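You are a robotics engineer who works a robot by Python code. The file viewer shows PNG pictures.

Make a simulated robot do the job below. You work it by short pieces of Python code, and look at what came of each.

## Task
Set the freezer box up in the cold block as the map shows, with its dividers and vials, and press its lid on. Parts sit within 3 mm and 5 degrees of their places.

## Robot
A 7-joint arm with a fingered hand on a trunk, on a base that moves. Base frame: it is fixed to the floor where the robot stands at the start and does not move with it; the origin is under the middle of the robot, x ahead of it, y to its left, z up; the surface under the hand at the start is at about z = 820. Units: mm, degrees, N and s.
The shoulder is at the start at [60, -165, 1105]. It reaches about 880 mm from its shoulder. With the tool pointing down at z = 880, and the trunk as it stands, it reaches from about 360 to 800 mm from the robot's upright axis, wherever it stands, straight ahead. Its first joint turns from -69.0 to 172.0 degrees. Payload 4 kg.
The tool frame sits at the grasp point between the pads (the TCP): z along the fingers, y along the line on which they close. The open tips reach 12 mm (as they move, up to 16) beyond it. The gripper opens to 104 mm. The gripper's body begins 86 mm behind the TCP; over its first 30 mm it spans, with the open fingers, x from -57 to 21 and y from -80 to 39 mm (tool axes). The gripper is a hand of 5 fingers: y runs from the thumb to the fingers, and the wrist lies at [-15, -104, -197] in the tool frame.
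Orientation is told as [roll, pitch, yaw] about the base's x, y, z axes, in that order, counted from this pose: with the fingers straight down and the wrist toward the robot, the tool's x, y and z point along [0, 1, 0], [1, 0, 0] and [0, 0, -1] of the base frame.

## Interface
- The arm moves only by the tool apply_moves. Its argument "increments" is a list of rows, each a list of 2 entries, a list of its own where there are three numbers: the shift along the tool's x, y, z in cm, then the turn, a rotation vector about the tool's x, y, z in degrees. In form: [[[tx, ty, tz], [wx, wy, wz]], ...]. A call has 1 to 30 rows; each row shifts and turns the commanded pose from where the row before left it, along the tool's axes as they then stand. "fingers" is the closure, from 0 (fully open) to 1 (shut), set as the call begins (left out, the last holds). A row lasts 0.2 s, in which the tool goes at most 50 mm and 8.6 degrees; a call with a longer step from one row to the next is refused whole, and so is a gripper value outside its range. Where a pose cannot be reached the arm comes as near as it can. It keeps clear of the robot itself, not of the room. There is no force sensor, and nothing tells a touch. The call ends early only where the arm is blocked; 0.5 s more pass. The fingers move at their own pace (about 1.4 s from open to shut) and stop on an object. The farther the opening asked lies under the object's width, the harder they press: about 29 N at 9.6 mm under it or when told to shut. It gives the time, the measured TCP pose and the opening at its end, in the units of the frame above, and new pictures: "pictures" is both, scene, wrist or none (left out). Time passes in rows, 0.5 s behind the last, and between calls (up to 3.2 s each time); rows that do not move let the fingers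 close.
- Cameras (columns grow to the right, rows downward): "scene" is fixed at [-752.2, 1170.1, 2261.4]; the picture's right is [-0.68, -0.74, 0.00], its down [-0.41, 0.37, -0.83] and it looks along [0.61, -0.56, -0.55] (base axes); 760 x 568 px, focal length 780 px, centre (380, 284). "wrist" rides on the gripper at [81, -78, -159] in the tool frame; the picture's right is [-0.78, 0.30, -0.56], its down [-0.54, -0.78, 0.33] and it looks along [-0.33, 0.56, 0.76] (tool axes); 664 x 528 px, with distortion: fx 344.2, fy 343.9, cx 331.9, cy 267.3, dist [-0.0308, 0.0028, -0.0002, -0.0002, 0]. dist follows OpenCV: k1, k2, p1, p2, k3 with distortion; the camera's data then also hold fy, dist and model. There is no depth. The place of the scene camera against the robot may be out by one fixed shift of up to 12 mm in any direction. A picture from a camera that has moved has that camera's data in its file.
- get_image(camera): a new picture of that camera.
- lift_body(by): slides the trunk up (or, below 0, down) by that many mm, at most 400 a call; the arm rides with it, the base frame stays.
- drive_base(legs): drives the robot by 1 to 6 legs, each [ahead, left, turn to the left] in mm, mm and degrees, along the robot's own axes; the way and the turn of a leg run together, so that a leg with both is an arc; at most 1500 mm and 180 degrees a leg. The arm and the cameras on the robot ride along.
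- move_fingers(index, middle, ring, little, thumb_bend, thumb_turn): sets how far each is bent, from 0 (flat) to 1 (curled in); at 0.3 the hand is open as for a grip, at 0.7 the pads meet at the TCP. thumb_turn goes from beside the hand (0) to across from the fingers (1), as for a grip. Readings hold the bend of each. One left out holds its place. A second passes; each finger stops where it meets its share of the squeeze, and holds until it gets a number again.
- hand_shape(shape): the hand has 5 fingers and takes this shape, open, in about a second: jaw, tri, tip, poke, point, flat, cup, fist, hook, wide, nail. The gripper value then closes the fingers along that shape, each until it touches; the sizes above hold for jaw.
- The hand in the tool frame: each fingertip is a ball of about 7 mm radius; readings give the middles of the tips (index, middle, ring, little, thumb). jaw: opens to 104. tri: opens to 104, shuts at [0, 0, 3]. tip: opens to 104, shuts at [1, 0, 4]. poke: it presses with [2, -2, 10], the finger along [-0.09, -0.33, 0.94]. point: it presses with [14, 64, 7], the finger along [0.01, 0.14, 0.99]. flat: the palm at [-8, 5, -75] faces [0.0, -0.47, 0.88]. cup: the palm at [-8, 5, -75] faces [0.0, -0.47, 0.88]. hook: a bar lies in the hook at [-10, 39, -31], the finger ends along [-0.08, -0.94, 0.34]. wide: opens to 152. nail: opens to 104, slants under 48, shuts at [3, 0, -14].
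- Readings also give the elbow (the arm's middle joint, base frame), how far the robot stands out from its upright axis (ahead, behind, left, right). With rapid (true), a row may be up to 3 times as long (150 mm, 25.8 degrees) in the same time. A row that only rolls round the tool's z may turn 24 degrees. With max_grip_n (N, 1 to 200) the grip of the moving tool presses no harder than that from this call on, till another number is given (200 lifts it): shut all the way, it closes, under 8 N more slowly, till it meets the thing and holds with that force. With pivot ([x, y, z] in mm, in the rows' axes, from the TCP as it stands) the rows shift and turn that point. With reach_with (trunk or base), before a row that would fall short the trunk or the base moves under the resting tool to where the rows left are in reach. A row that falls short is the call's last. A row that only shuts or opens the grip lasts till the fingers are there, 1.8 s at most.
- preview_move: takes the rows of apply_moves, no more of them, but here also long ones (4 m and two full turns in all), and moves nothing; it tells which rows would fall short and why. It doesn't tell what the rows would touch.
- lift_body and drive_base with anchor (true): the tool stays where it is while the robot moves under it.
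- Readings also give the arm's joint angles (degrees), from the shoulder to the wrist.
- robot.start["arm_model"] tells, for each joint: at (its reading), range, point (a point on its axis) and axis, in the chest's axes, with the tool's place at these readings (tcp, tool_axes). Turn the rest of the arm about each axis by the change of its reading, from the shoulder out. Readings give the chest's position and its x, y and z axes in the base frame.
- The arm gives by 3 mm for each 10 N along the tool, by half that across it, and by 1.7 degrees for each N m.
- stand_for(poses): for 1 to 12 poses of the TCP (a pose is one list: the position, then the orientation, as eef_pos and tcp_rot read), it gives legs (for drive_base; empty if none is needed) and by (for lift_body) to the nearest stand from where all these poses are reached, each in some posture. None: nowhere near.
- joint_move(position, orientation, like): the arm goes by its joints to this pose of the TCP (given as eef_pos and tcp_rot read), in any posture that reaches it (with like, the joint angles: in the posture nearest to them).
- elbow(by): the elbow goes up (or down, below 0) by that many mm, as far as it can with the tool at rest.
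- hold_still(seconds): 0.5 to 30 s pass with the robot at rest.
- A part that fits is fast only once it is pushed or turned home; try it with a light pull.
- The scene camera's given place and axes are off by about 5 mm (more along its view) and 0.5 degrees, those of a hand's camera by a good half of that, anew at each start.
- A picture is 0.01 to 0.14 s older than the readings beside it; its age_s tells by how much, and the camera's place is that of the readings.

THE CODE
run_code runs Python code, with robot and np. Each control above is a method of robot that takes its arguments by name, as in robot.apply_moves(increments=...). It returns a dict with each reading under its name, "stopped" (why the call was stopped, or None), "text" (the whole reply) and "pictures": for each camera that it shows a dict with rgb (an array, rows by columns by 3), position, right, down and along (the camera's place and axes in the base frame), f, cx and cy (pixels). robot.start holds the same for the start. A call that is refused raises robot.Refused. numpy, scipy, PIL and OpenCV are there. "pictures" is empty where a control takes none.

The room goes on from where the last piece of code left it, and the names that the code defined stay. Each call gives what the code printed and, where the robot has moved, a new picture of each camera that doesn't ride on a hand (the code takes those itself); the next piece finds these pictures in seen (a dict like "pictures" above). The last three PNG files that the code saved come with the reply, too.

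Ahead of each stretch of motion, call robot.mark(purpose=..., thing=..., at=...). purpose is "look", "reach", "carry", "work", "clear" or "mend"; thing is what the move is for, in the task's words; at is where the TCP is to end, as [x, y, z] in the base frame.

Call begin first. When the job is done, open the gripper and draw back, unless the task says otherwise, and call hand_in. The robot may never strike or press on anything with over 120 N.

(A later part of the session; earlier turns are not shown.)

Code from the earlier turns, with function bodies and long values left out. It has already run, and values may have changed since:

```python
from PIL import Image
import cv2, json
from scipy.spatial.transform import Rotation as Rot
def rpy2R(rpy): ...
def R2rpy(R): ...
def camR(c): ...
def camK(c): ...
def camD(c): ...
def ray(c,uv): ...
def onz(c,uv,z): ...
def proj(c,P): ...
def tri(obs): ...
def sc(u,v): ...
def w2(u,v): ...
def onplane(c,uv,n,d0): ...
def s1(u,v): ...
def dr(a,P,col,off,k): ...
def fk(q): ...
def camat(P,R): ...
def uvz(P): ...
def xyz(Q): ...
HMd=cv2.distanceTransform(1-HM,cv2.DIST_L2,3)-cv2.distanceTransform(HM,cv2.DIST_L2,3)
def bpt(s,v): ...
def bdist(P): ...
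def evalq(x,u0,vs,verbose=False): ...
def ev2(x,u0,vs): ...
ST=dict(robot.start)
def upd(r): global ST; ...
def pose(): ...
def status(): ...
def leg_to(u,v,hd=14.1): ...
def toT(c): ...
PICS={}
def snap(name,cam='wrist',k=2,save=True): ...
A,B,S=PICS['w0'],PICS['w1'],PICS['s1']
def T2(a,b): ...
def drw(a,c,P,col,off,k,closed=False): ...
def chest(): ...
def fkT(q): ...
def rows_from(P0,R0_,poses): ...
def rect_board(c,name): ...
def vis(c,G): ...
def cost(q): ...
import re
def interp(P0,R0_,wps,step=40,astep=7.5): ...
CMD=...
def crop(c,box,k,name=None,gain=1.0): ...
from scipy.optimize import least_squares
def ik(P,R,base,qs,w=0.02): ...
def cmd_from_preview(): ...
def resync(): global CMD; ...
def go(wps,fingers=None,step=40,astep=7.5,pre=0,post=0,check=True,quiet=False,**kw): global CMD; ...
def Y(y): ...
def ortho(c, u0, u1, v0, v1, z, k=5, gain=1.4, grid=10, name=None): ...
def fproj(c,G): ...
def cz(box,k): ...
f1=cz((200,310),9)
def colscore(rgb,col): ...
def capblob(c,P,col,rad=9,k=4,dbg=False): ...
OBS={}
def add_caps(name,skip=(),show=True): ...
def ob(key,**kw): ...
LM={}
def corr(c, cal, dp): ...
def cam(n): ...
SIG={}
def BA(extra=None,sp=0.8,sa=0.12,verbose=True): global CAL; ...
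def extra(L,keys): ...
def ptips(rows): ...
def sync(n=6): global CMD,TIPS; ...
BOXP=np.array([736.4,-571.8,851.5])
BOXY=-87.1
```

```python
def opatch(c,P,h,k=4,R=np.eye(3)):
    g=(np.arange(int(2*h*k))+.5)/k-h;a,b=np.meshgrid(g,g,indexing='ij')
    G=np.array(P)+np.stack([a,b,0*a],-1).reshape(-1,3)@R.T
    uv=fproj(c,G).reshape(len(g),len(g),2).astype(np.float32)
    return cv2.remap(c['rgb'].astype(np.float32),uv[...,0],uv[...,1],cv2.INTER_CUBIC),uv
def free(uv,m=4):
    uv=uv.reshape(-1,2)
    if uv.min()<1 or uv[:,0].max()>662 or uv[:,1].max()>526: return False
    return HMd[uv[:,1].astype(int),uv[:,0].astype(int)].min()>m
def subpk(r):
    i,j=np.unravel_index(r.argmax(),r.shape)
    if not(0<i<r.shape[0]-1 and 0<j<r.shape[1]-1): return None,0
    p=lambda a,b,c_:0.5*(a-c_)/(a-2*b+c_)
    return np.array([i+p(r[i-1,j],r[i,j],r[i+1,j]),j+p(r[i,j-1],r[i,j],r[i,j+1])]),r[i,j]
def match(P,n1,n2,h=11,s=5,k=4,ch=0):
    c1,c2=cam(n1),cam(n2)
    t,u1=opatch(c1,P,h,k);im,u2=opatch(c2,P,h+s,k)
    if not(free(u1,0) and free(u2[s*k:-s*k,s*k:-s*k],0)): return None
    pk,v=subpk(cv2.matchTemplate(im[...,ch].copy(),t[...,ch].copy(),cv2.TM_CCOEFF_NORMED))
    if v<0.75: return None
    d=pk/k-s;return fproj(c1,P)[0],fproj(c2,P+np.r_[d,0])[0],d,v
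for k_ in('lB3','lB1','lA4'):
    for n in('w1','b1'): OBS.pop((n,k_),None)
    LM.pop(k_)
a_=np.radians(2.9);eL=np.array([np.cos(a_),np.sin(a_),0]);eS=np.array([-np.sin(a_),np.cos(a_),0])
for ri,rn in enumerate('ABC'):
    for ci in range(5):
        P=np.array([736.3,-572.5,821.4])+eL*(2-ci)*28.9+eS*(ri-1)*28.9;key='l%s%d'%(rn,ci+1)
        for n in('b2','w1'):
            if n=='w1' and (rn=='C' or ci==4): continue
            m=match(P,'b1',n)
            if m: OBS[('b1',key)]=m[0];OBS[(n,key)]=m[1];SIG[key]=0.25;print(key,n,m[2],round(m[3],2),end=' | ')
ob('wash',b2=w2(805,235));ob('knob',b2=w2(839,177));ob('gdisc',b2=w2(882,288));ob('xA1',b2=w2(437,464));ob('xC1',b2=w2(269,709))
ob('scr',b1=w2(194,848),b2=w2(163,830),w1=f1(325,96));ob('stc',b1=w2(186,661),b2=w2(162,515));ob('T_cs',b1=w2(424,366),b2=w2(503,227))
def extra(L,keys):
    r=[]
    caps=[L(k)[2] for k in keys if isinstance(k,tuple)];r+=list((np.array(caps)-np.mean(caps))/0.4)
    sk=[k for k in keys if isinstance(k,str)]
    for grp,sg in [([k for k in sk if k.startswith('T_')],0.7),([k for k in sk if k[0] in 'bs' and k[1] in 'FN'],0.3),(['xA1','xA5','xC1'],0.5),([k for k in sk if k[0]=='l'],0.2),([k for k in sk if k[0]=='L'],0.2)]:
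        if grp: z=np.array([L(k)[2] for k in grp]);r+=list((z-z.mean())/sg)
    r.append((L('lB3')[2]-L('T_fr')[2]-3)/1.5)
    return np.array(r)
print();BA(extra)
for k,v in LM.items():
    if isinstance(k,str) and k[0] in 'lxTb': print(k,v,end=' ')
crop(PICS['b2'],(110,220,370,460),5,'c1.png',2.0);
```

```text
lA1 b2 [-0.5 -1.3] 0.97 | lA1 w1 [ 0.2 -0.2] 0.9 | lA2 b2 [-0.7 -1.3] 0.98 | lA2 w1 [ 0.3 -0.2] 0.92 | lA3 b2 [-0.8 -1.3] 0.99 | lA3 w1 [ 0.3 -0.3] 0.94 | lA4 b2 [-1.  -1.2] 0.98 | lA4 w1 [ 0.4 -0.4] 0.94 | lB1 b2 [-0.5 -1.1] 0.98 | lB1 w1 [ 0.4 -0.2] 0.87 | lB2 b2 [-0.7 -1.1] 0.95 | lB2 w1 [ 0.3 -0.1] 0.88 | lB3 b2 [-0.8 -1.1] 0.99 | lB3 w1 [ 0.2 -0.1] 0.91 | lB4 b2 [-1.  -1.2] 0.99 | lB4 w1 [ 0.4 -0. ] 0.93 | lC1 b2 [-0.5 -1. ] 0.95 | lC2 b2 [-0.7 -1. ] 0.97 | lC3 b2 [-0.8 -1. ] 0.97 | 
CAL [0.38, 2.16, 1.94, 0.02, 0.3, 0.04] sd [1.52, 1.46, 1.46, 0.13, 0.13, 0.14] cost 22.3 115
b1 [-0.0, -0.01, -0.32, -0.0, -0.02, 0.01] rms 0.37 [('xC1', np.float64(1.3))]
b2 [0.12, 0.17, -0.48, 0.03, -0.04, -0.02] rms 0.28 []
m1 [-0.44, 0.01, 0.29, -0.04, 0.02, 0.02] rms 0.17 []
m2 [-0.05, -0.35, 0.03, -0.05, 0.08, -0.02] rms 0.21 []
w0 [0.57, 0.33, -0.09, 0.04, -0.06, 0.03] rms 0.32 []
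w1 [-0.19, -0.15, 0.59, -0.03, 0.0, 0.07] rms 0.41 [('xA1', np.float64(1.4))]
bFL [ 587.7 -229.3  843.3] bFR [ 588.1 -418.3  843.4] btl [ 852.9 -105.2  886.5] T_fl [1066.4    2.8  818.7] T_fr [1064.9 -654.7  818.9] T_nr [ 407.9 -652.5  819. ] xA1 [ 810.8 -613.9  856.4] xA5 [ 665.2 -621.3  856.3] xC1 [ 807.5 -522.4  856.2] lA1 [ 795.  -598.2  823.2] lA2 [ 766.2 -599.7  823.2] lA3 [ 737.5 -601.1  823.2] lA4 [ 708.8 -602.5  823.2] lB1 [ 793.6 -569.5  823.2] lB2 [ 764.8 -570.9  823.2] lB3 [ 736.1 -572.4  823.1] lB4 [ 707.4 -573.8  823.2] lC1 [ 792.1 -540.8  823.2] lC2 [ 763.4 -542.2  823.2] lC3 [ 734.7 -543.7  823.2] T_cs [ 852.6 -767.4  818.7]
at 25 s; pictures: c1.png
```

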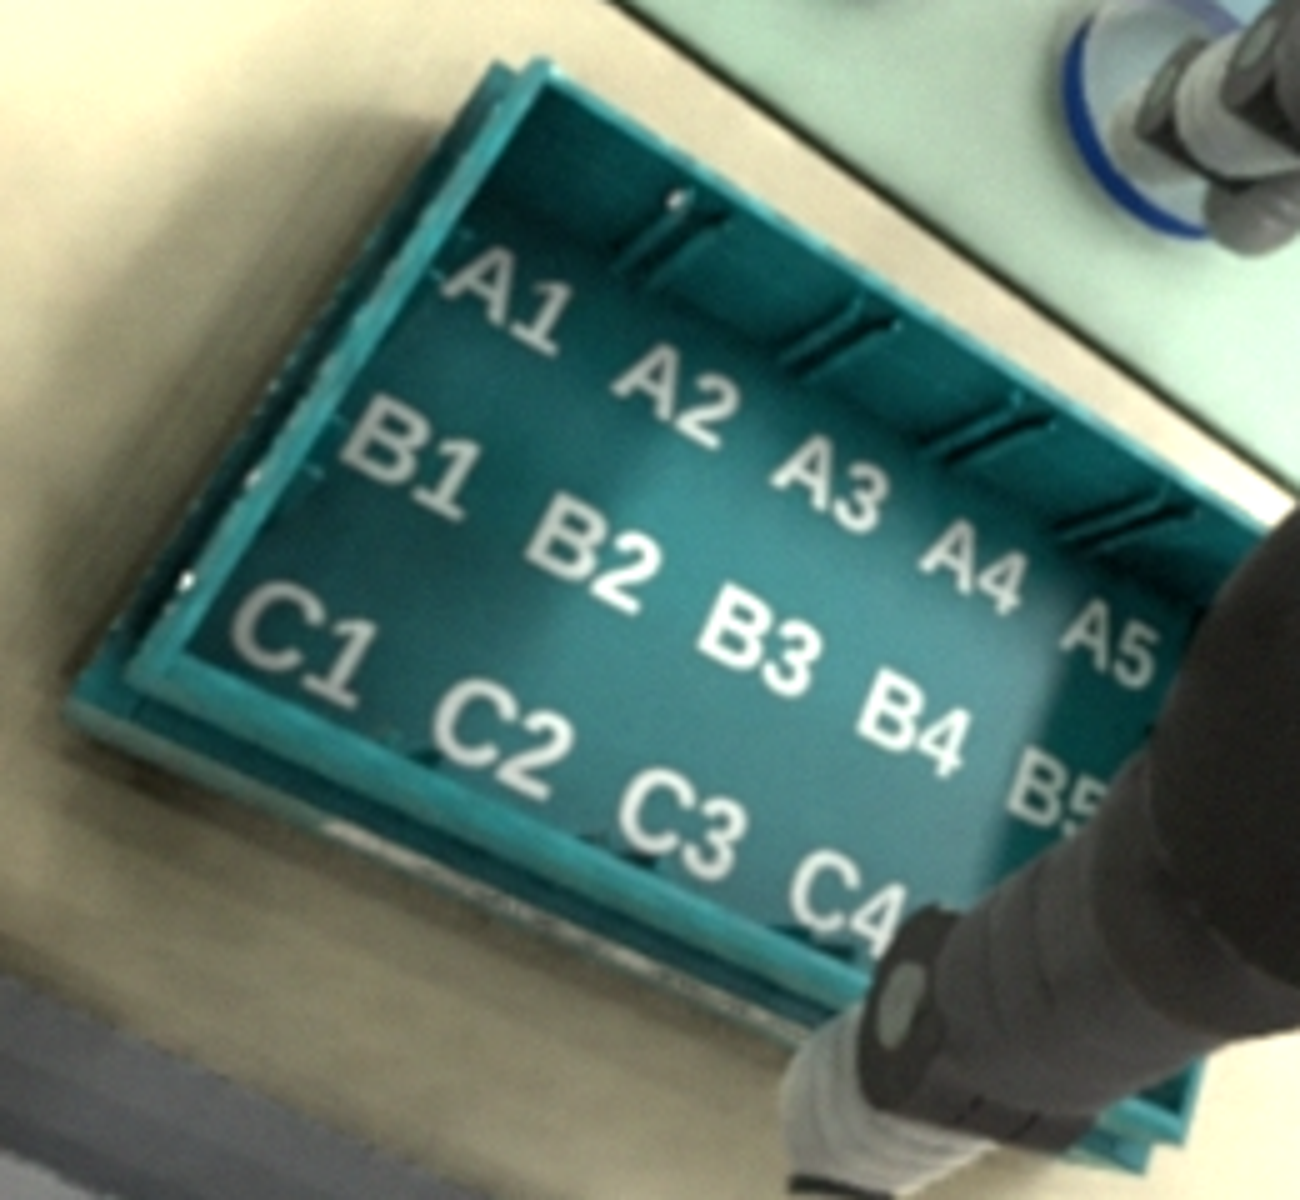

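```python
go([((737.6,-573.2,853),Y(BOXY),25)])
go([(CMD[0],CMD[1])],fingers=1.0,max_grip_n=16)
print(ST['fingertips'],ST['bend'])
c=snap('b3')
```

```text
t 26.0 TCP [ 737.5 -572.8  854.6] rpy [  0.   -0.1 -87. ] err [-0.1  0.4  1.6] [-0.1 -0.   0.1] grip 104.1 q [95, 32, -118, 76, -108, 92, -47]
t 27.1 TCP [ 738.1 -572.4  853.8] rpy [  0.   -0.2 -87. ] err [0.5 0.8 0.8] [-0.2 -0.   0.1] grip 84.7 q [95, 32, -118, 76, -108, 92, -47]
[[6.3, 50.1, 4.0], [-10.8, 50.6, 4.0], [-28.5, 48.0, -0.1], [-42.0, 47.5, -14.0], [0.6, -51.4, 2.7]] [0.37, 0.37, 0.39, 0.4, 0.37, 0.98]
at 27 s; pictures: scene, b3.png
```

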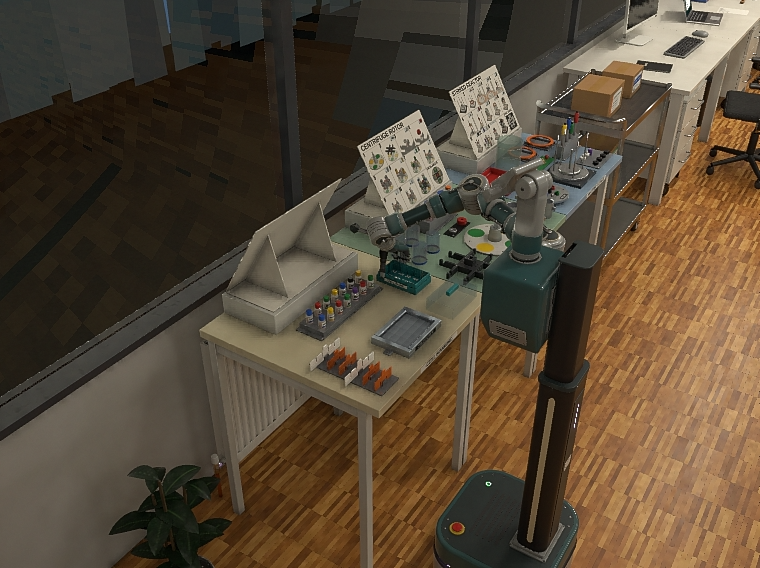

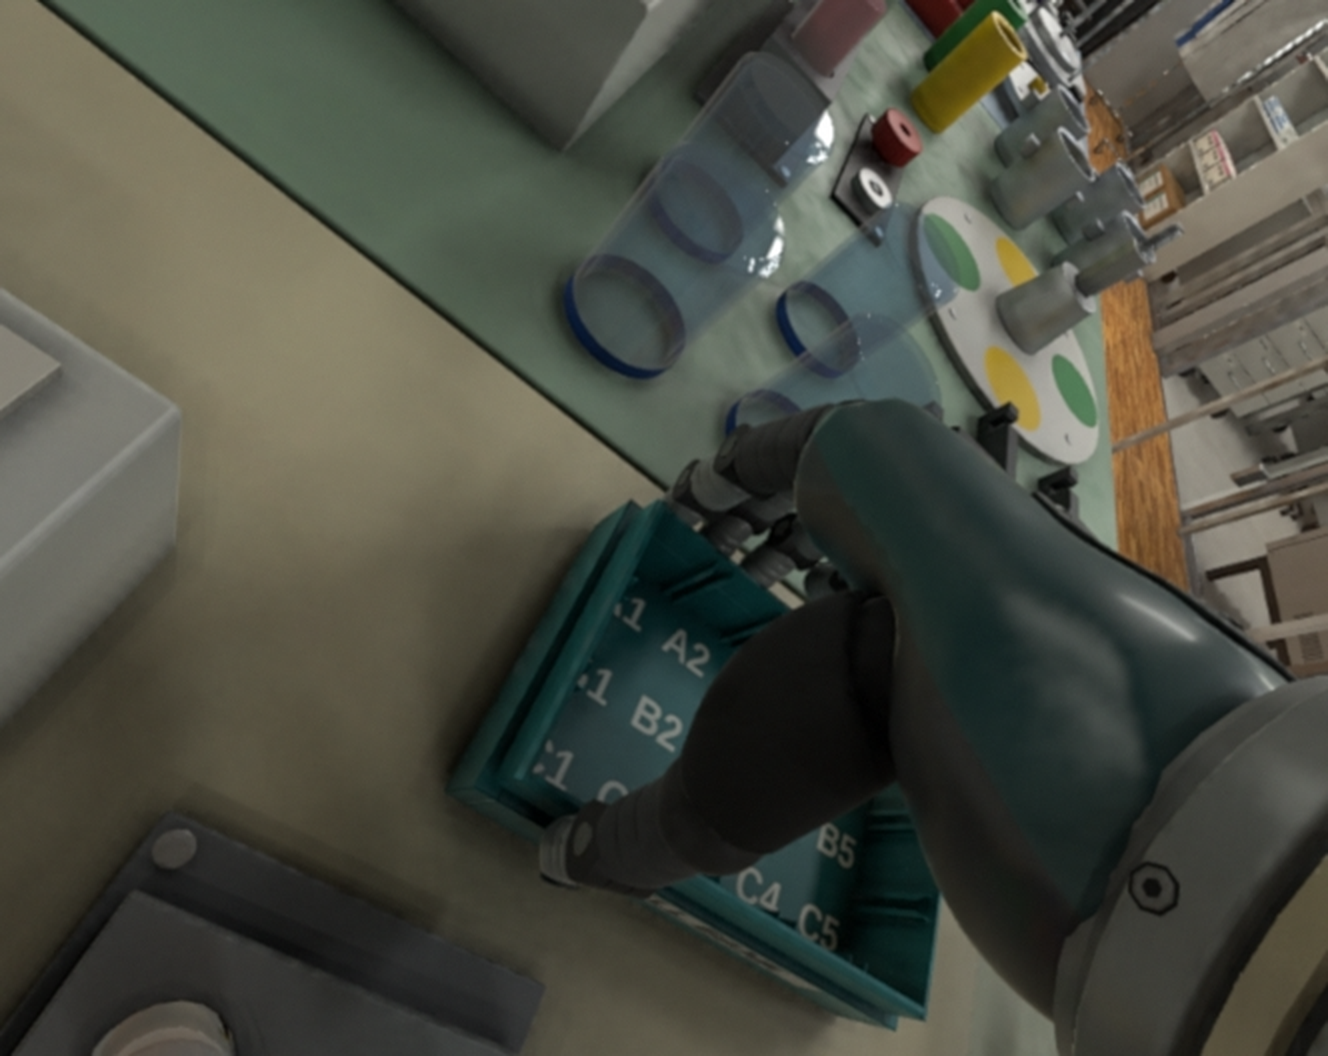

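```python
PIT=28.8
def cellb(name,z=4.0):  # box frame: x toward column 1, y toward row C, z up from its bottom
    return np.array([(3-int(name[1]))*PIT,('ABC'.index(name[0])-1)*PIT,z])
def pnp(c,X,uv,P0,R0_):
    def f(x): return (fproj(c,X@(Rot.from_rotvec(x[3:]).as_matrix()@R0_).T+P0+x[:3])-uv).ravel()
    o=least_squares(f,np.zeros(6));return P0+o.x[:3],Rot.from_rotvec(o.x[3:]).as_matrix()@R0_,np.round(o.fun.reshape(-1,2),1).tolist()
Rz=lambda a:Rot.from_euler('z',a,degrees=True).as_matrix()
X=np.array([cellb(n) for n in('A2','B2','B5','C4','C5')]+[[73,-45.7,37],[73,45.7,37],[-73,45.7,37]])
uv=np.array([w2(*a) for a in[(686,652),(657,722),(836,846),(757,888),(817,926),(664,499),(498,773),(924,1020)]])
Pb,Rb,e=pnp(cam('b3'),X,uv,np.array([700,-572,819.]),Rz(3));print(Pb,Rot.from_matrix(Rb).as_euler('xyz',degrees=True),e)
Image.fromarray(np.hstack([ortho(cam('b3'),590,830,-645,-500,856,k=4,gain=1.8),ortho(cam('b2'),590,830,-645,-500,856,k=4,gain=1.8)])).save('o1.png')
crop(seen['scene'],(350,220,480,320),9,'c2.png',1.4);
```

```text
[ 684.7 -570.6  816.6] [-1.8  2.5 -2.5] [[0.6, -2.8], [-1.1, -1.4], [2.0, -0.6], [-0.2, 0.8], [1.0, 1.1], [-3.6, 0.4], [3.4, 0.2], [-2.5, 1.7]]
at 27 s; pictures: o1.png, c2.png
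```

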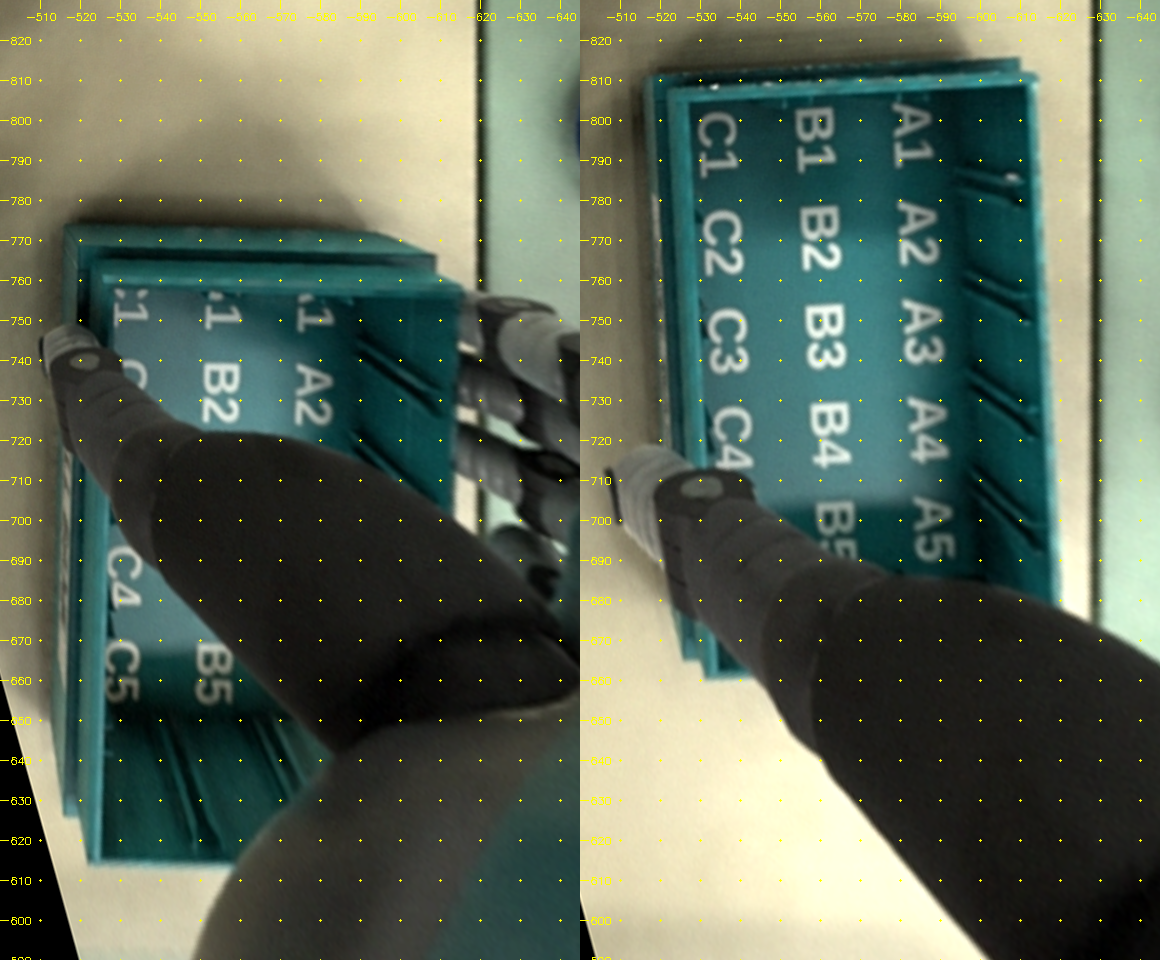

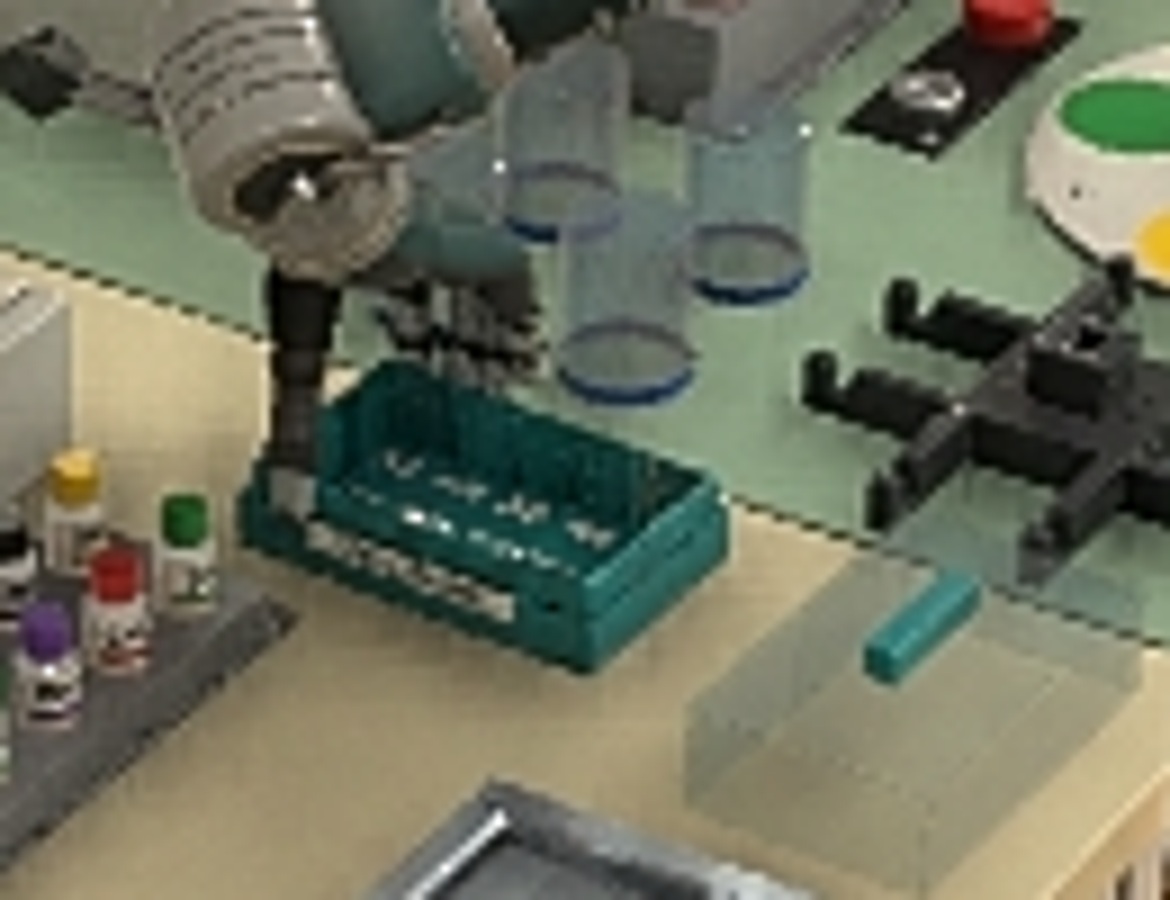

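```python
robot.mark(purpose='mend',thing='freezer box',at=xyz([685,-571,852]).tolist())
go([(CMD[0],CMD[1])],fingers=0.0)
c=snap('b4')
Image.fromarray(np.hstack([ortho(cam('b4'),590,830,-645,-500,856,k=4,gain=1.8),ortho(cam('b4'),590,830,-645,-500,823.2,k=4,gain=1.8)])).save('o1.png')
```

```text
t 28.3 TCP [ 738.1 -572.3  853.6] rpy [ -0.1  -0.1 -87. ] err [0.5 0.9 0.6] [-0.1  0.1  0.1] grip 96.9 q [95, 32, -118, 76, -108, 92, -47]
at 28 s; pictures: scene, b4.png, o1.png
```

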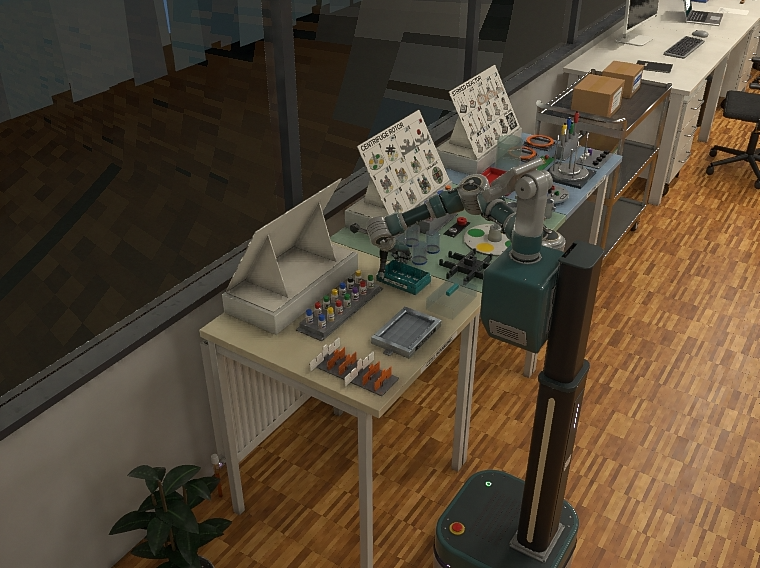

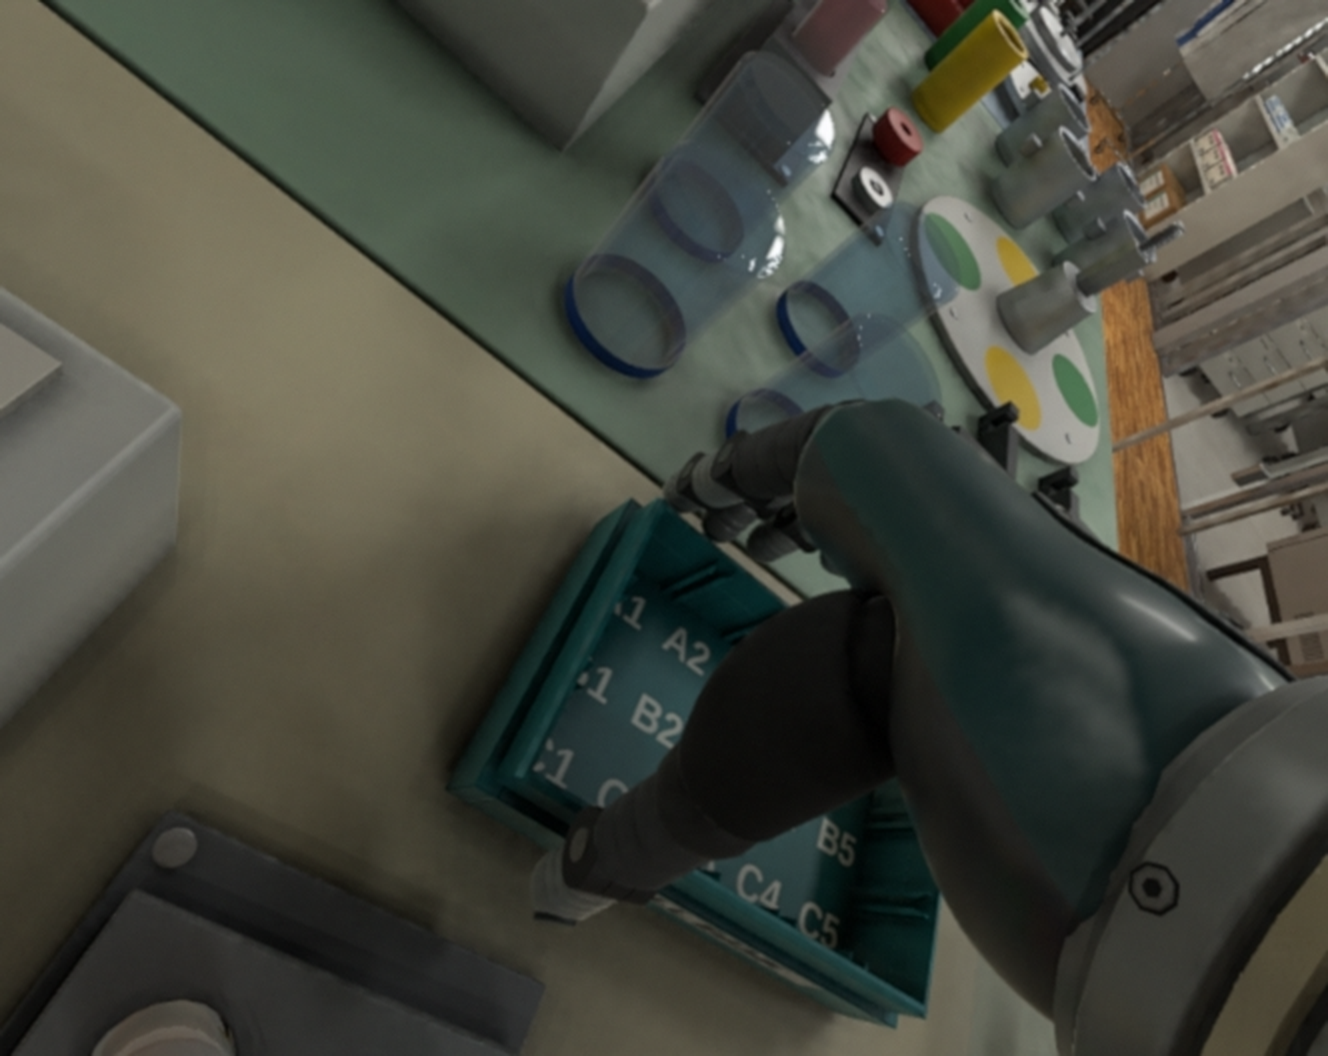

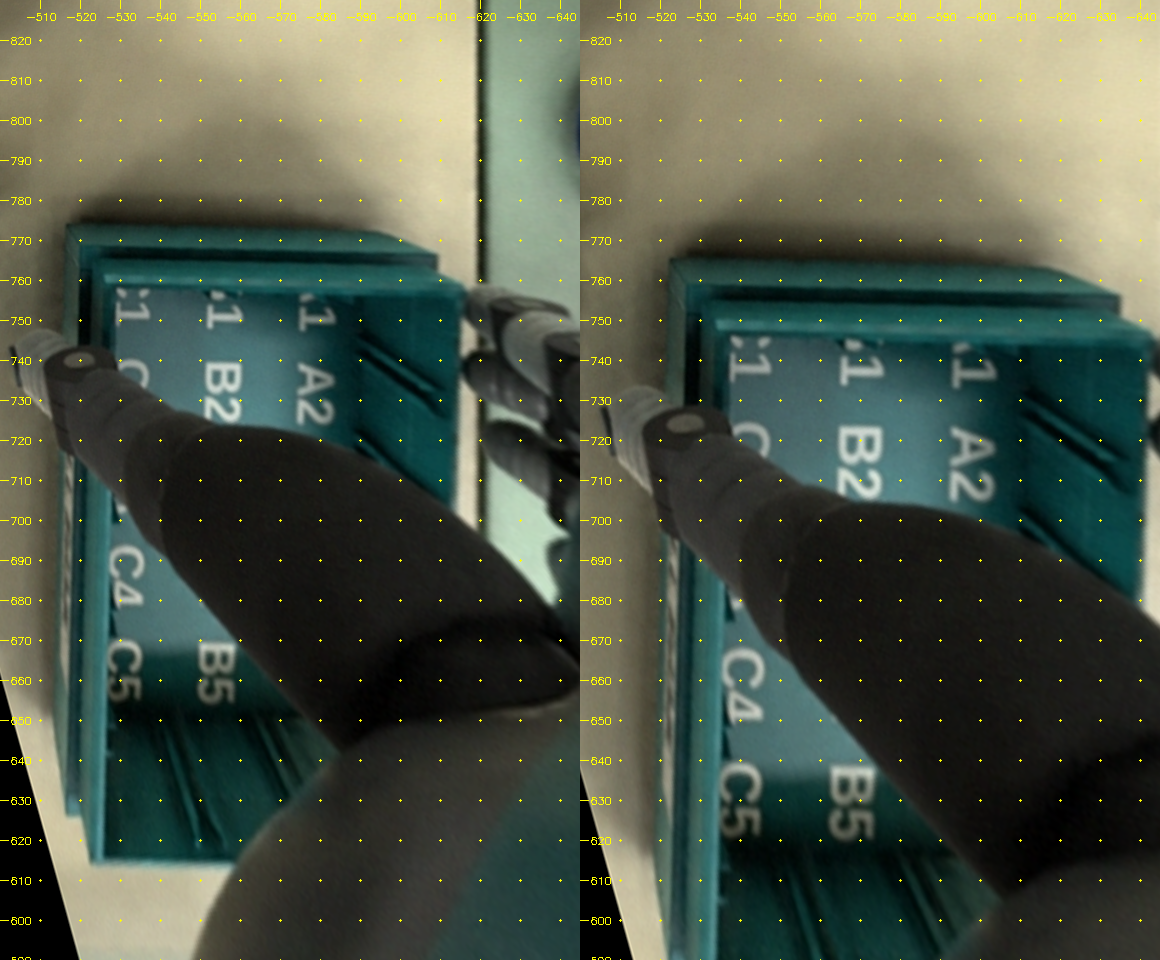

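```python
go([((686.5,-569.8,852.5),Y(-91.4),20)],fingers=0.0)
c=snap('b5',save=False);print(ST['fingertips'])
Image.fromarray(np.hstack([ortho(cam('b5'),590,790,-645,-500,856,k=4,gain=1.8),ortho(cam('b5'),590,790,-645,-500,823.2,k=4,gain=1.8)])).save('o1.png')
```

```text
t 29.4 TCP [ 685.7 -569.5  852.8] rpy [  0.1   0.2 -91.1] err [-0.8  0.3  0.3] [ 0.2 -0.1  0.3] grip 101.7 q [97, 38, -118, 88, -107, 96, -37]
[[5.7, 58.8, 2.3], [-11.4, 59.6, 3.8], [-27.7, 60.4, -0.6], [-43.7, 57.1, -19.3], [-0.2, -59.5, 2.4]]
at 29 s; pictures: scene, o1.png
```

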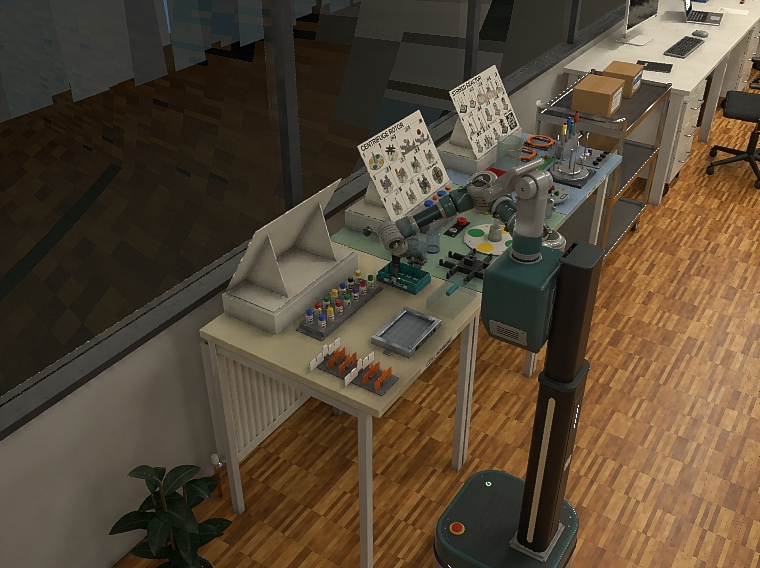

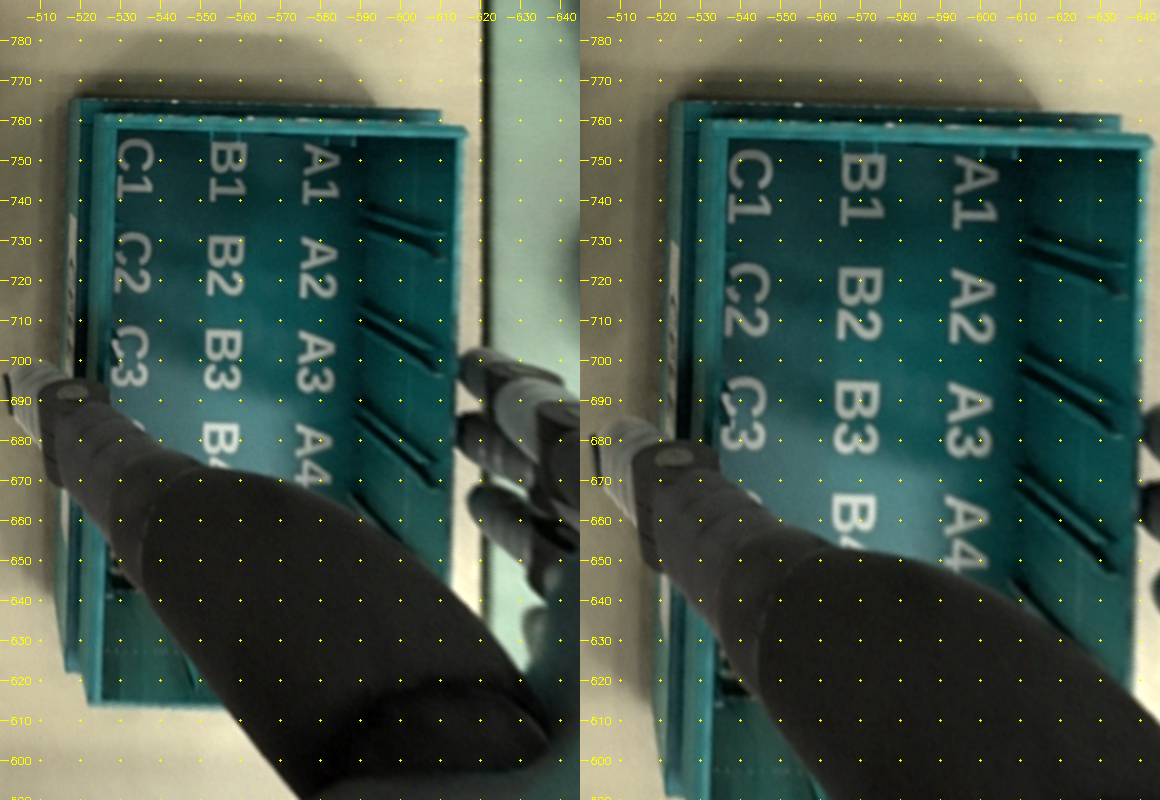

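```python
go([(CMD[0],CMD[1])],fingers=1.0,max_grip_n=16);print(ST['fingertips'])
BOX0=(np.array([736.3,-572.1,819.2]),Rz(2.87))
def boxpose(n,P0,R0_,s=6,h=10.5,skip=(),full=True):
    c=cam(n);c1=cam('b1');X=[];UV=[]
    for it in range(2):
        X=[];UV=[];nm=[]
        for rn in 'ABC':
            for ci in '12345':
                if rn+ci in skip: continue
                x=cellb(rn+ci);t,_=opatch(c1,BOX0[0]+BOX0[1]@x,h,4,BOX0[1]);im,u2=opatch(c,P0+R0_@x,h+s,4,R0_)
                if not free(u2[s*4:-s*4,s*4:-s*4],-3): continue
                cr=slice(14,-14)
                pk,v=subpk(cv2.matchTemplate(im[:,cr,0].copy(),t[:,cr,0].copy(),cv2.TM_CCOEFF_NORMED))
                if v<0.85: continue
                d=pk/4-s;X.append(x);UV.append(fproj(c,P0+R0_@(x+np.r_[d,0]))[0]);nm.append(rn+ci)
        X=np.array(X);UV=np.array(UV)
        if full: P0,R0_,e=pnp(c,X,UV,P0,R0_)
        else:
            o=least_squares(lambda x:(fproj(c,X@(Rz(x[2])@R0_).T+P0+[x[0],x[1],0])-UV).ravel(),np.zeros(3));P0=P0+[o.x[0],o.x[1],0];R0_=Rz(o.x[2])@R0_;e=o.fun
    print('box',P0,np.round(Rot.from_matrix(R0_).as_euler('xyz',degrees=True),2).tolist(),nm,'rms',round(np.sqrt(np.mean(np.square(e))),2))
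    return P0,R0_
boxpose('b5',np.array([686.3,-569.3,819.2]),Rz(-1.4))
snap('b6',save=False)
Pb,Rb=boxpose('b6',np.array([686.3,-569.3,819.2]),Rz(-1.4))
if np.linalg.norm(Pb-[686.3,-569.3,819.2])<6:
    robot.mark(purpose='carry',thing='freezer box',at=xyz([521.8,-323.8,864]).tolist())
    go([(CMD[0]+[0,0,12],CMD[1],12),(CMD[0]+[-8,8,65],CMD[1],27)])
    snap('b7');Pb,Rb=boxpose('b7',Pb+pose()[0]-PICS['b6']['pose'][0],Rb);print(ST['fingertips'])
```

```text
t 30.5 TCP [ 686.8 -569.7  852.2] rpy [  0.    0.2 -91.1] err [ 0.3  0.1 -0.3] [ 0.2 -0.   0.3] grip 87.0 q [97, 37, -118, 88, -107, 96, -37]
[[5.6, 50.7, 4.1], [-11.5, 51.4, 4.0], [-28.3, 48.6, 0.3], [-43.1, 46.8, -13.5], [0.8, -52.7, 3.1]]
box [ 686.2 -568.8  819.2] [-0.2, -0.04, -1.62] ['A1', 'A2', 'A3', 'B1', 'B2', 'B3', 'C1', 'C2'] rms 0.06
box [ 687.3 -567.7  819.2] [-0.13, -0.14, -2.2] ['A1', 'A2', 'A3', 'B1', 'B2', 'B3', 'C1', 'C2'] rms 0.07
t 32.4 TCP [ 678.2 -562.2  917.5] rpy [  0.    0.2 -91.1] err [-0.3 -0.4  0. ] [ 0.2 -0.   0.3] grip 84.7 q [104, 39, -117, 92, -102, 102, -38]
box [ 677.5 -560.4  882.8] [0.1, -0.48, -1.85] ['A1', 'A2', 'A3', 'B1', 'B2', 'B3', 'C1', 'C2'] rms 0.06
[[6.3, 49.3, 3.8], [-10.9, 51.0, 2.9], [-27.8, 49.5, 0.2], [-43.3, 46.0, -14.2], [-0.2, -51.2, 2.5]]
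at 32 s; pictures: scene, b7.png
```

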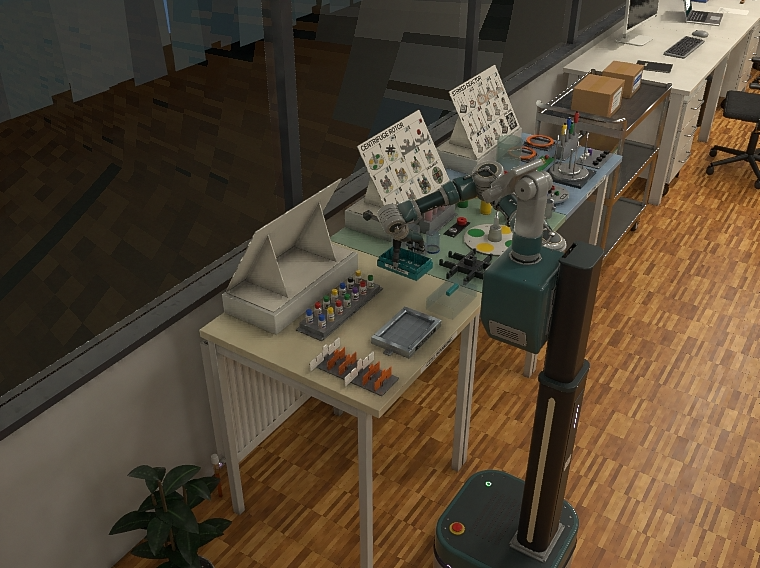

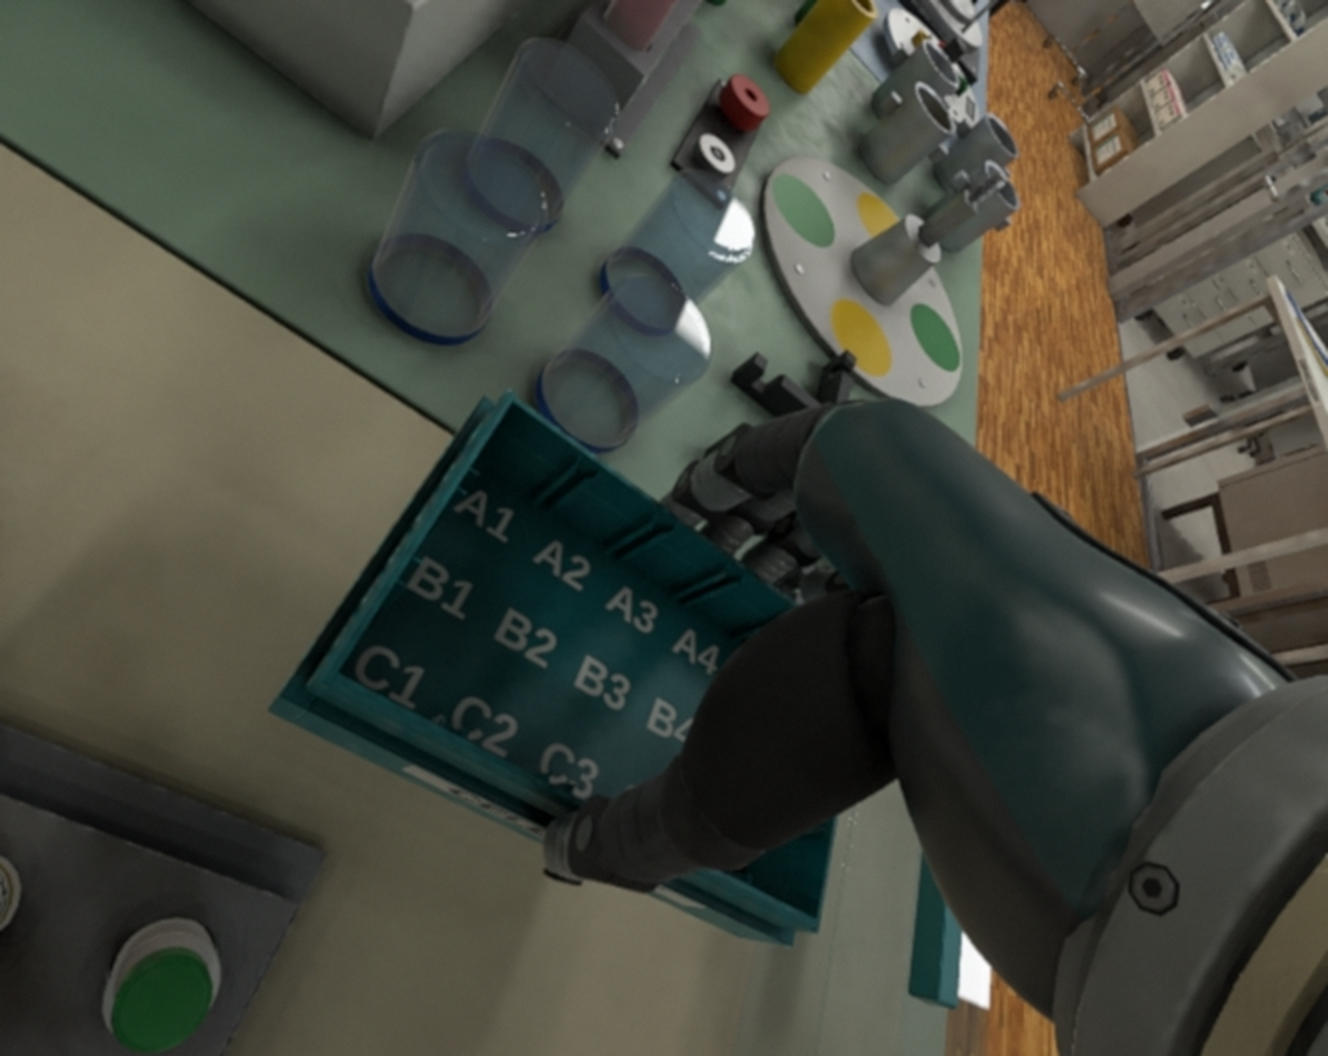

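```python
def inhand(Pb,Rb,n):
    P,R=PICS[n]['pose'];return R.T@(Pb-P),R.T@Rb
def tcp_for(Pb,Rb,H):
    R=Rb@H[1].T;return Pb-R@H[0],R
HB=inhand(Pb,Rb,'b7');print(HB[0])
BLK=np.array([521.7,-324.0]);
P1,R1=tcp_for(np.r_[BLK,858],Rz(90.1),HB)
def smooth(P0,R0_,via,n,R1=None,rs=(0,1)):
    # a flowing path through via points; the turn runs evenly over the share rs of it
    from scipy.interpolate import PchipInterpolator
    pts=np.array([P0]+[np.array(v,float) for v in via]);s=np.r_[0,np.cumsum(np.linalg.norm(np.diff(pts,axis=0),axis=1)**0.75)];s/=s[-1]
    f=PchipInterpolator(s,pts);rv=Rot.from_matrix(R0_.T@(R0_ if R1 is None else R1)).as_rotvec()
    return [(f(t),R0_@Rot.from_rotvec(rv*np.clip((t-rs[0])/(rs[1]-rs[0]),0,1)).as_matrix(),49.5) for t in np.linspace(0,1,n+1)[1:]]
wp=smooth(*CMD,[(610,-460,938),(535,-345,922),P1],14,R1,(0,0.92))
go(wp,astep=8.5)
snap('b8');P,R=pose();Pb,Rb=boxpose('b8',P+R@HB[0],R@HB[1])
ortho(cam('b8'),440,610,-440,-200,843.3,k=5,gain=1.6,name='o1.png');
```

```text
[-0.7 -1.6 34.7]
t 36.2 TCP [ 523.9 -324.6  894.1] rpy [-0.4  0.3  1. ] err [ 0.5 -1.6  1.4] [0.1 0.2 0.2] grip 86.1 q [104, 29, -117, 136, -132, 81, -65]
box [ 522.3 -327.8  859.5] [0.12, 0.42, 90.17] ['A1', 'A2', 'A3', 'B1', 'B2', 'B3'] rms 0.06
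at 36 s; pictures: scene, b8.png, o1.png
```

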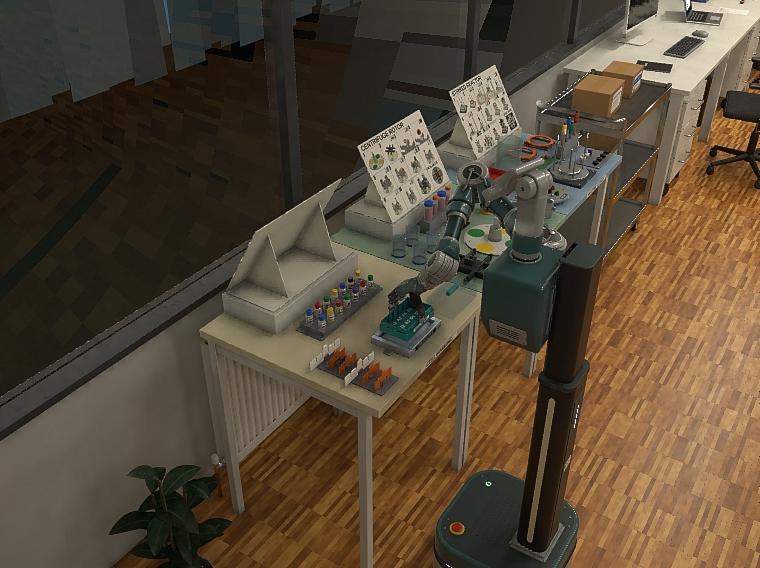

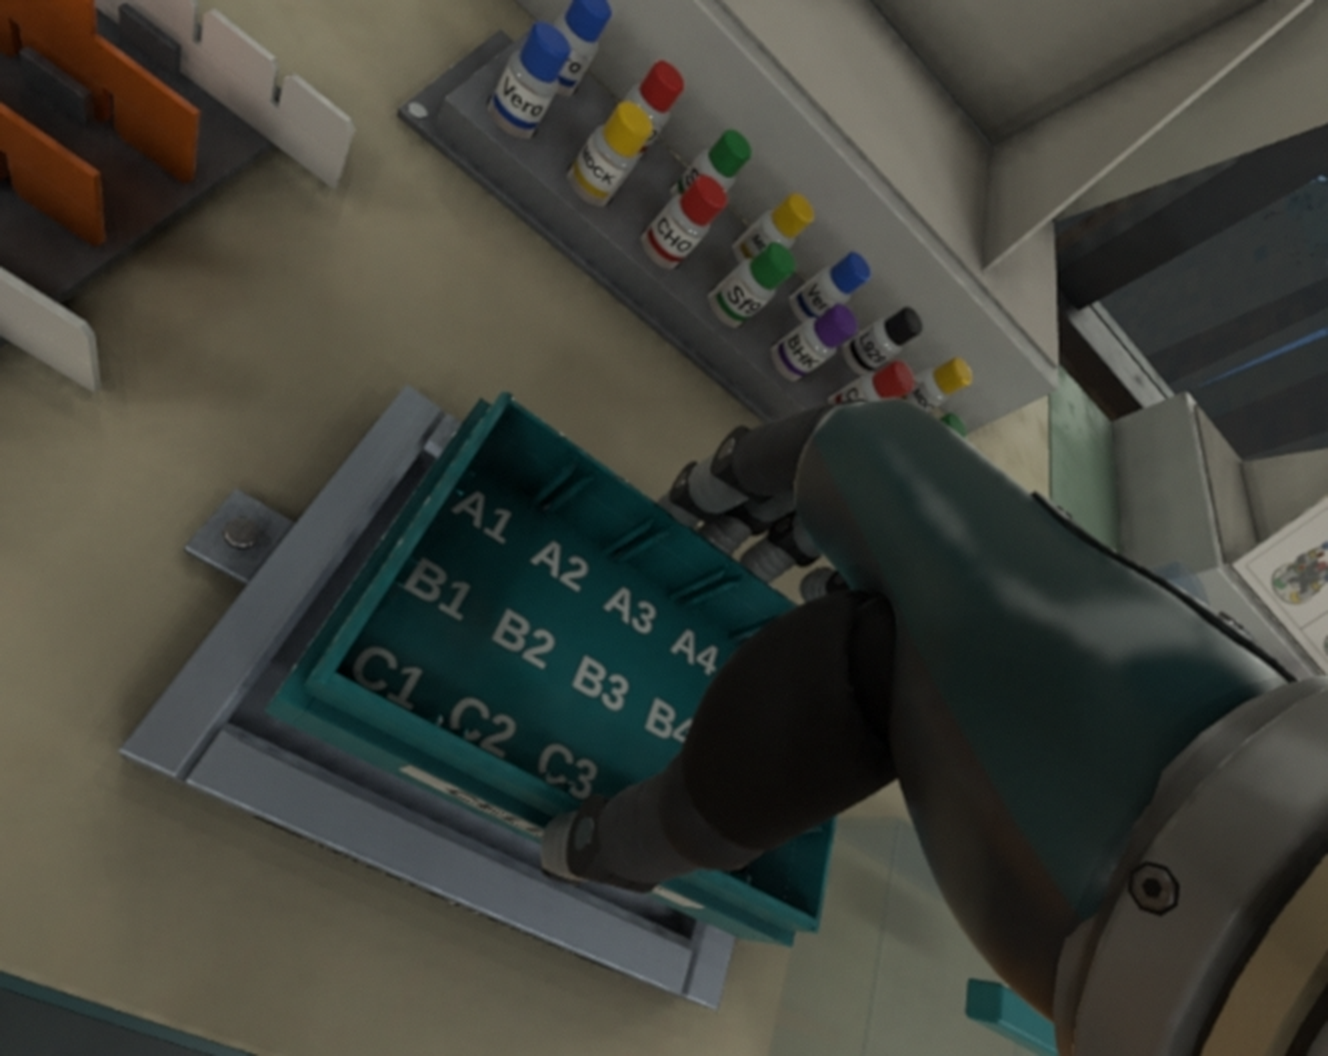

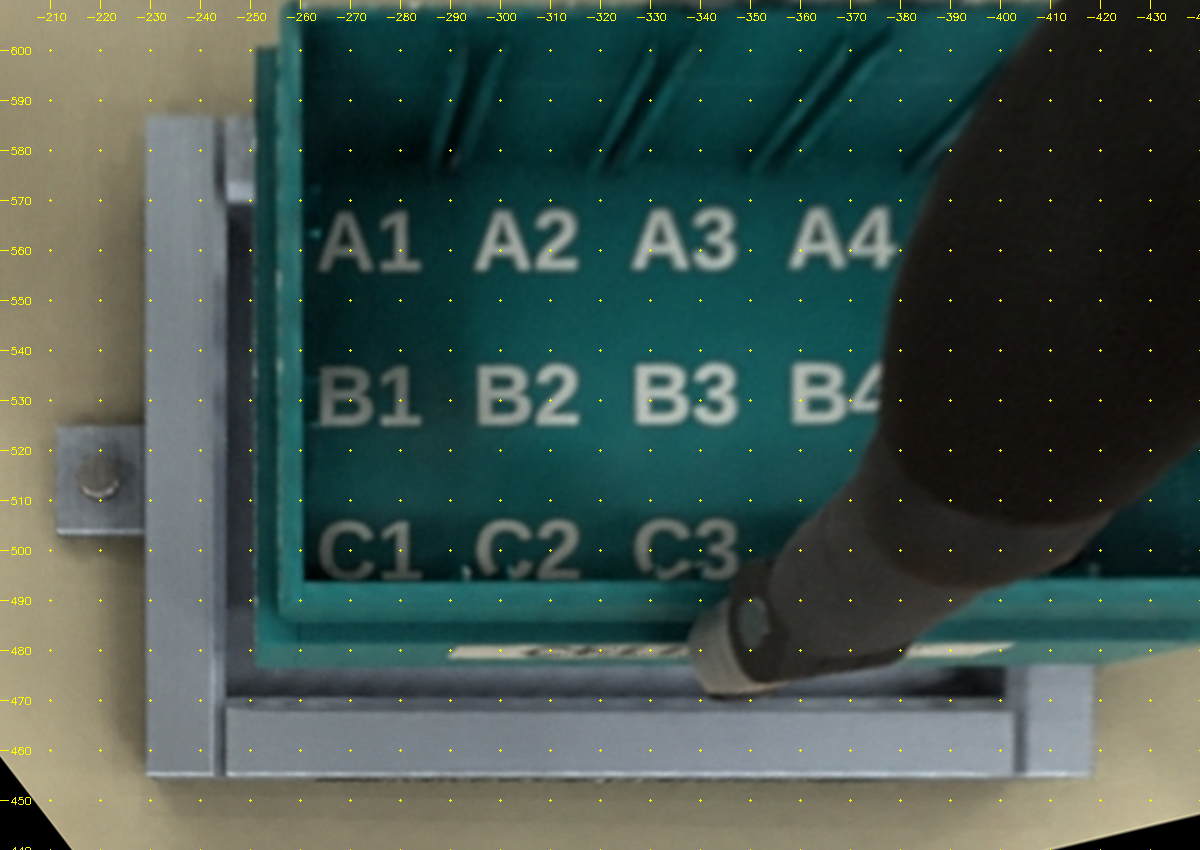

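```python
HB=inhand(Pb,Rb,'b8');print(HB[0])
go([(CMD[0]+[-1.6,4.0,-13],CMD[1],13)])
P,R=pose();Pn=P+R@HB[0];print('box',Pn,Rot.from_matrix(R@HB[1]).as_euler('xyz',degrees=True))
d=np.r_[[520.7,-323.8]-Pn[:2],0];print(d)
go([(CMD[0]+d*0.8+[0,0,838-Pn[2]],CMD[1],5),(CMD[0]+d*0.8+[0,0,829.5-Pn[2]],CMD[1],5)])
snap('b9');P,R=pose();Pb,Rb=boxpose('b9',P+R@HB[0],R@HB[1]);print(inhand(Pb,Rb,'b9')[0])
```

```text
[-2.9 -1.5 34.7]
t 37.0 TCP [ 522.9 -317.8  880.5] rpy [-0.4  0.3  0.9] err [1.2 1.2 0.8] [0.1 0.2 0.1] grip 86.1 q [102, 27, -119, 135, -134, 81, -64]
box [ 521.4 -321.   845.9] [ 0.1  0.4 90.1]
[-0.7 -2.8  0. ]
t 38.1 TCP [ 523.1 -321.3  864.9] rpy [-0.4  0.1  1. ] err [ 1.8 -0.   1.6] [ 0.1 -0.   0.2] grip 86.1 q [100, 27, -120, 135, -137, 80, -63]
box [ 520.7 -322.5  831.4] [0.31, -0.07, 90.06] ['A1', 'A2', 'A3', 'B1', 'B2', 'B3', 'C1', 'C2'] rms 0.09
[-0.9 -2.4 33.5]
at 38 s; pictures: scene, b9.png
```

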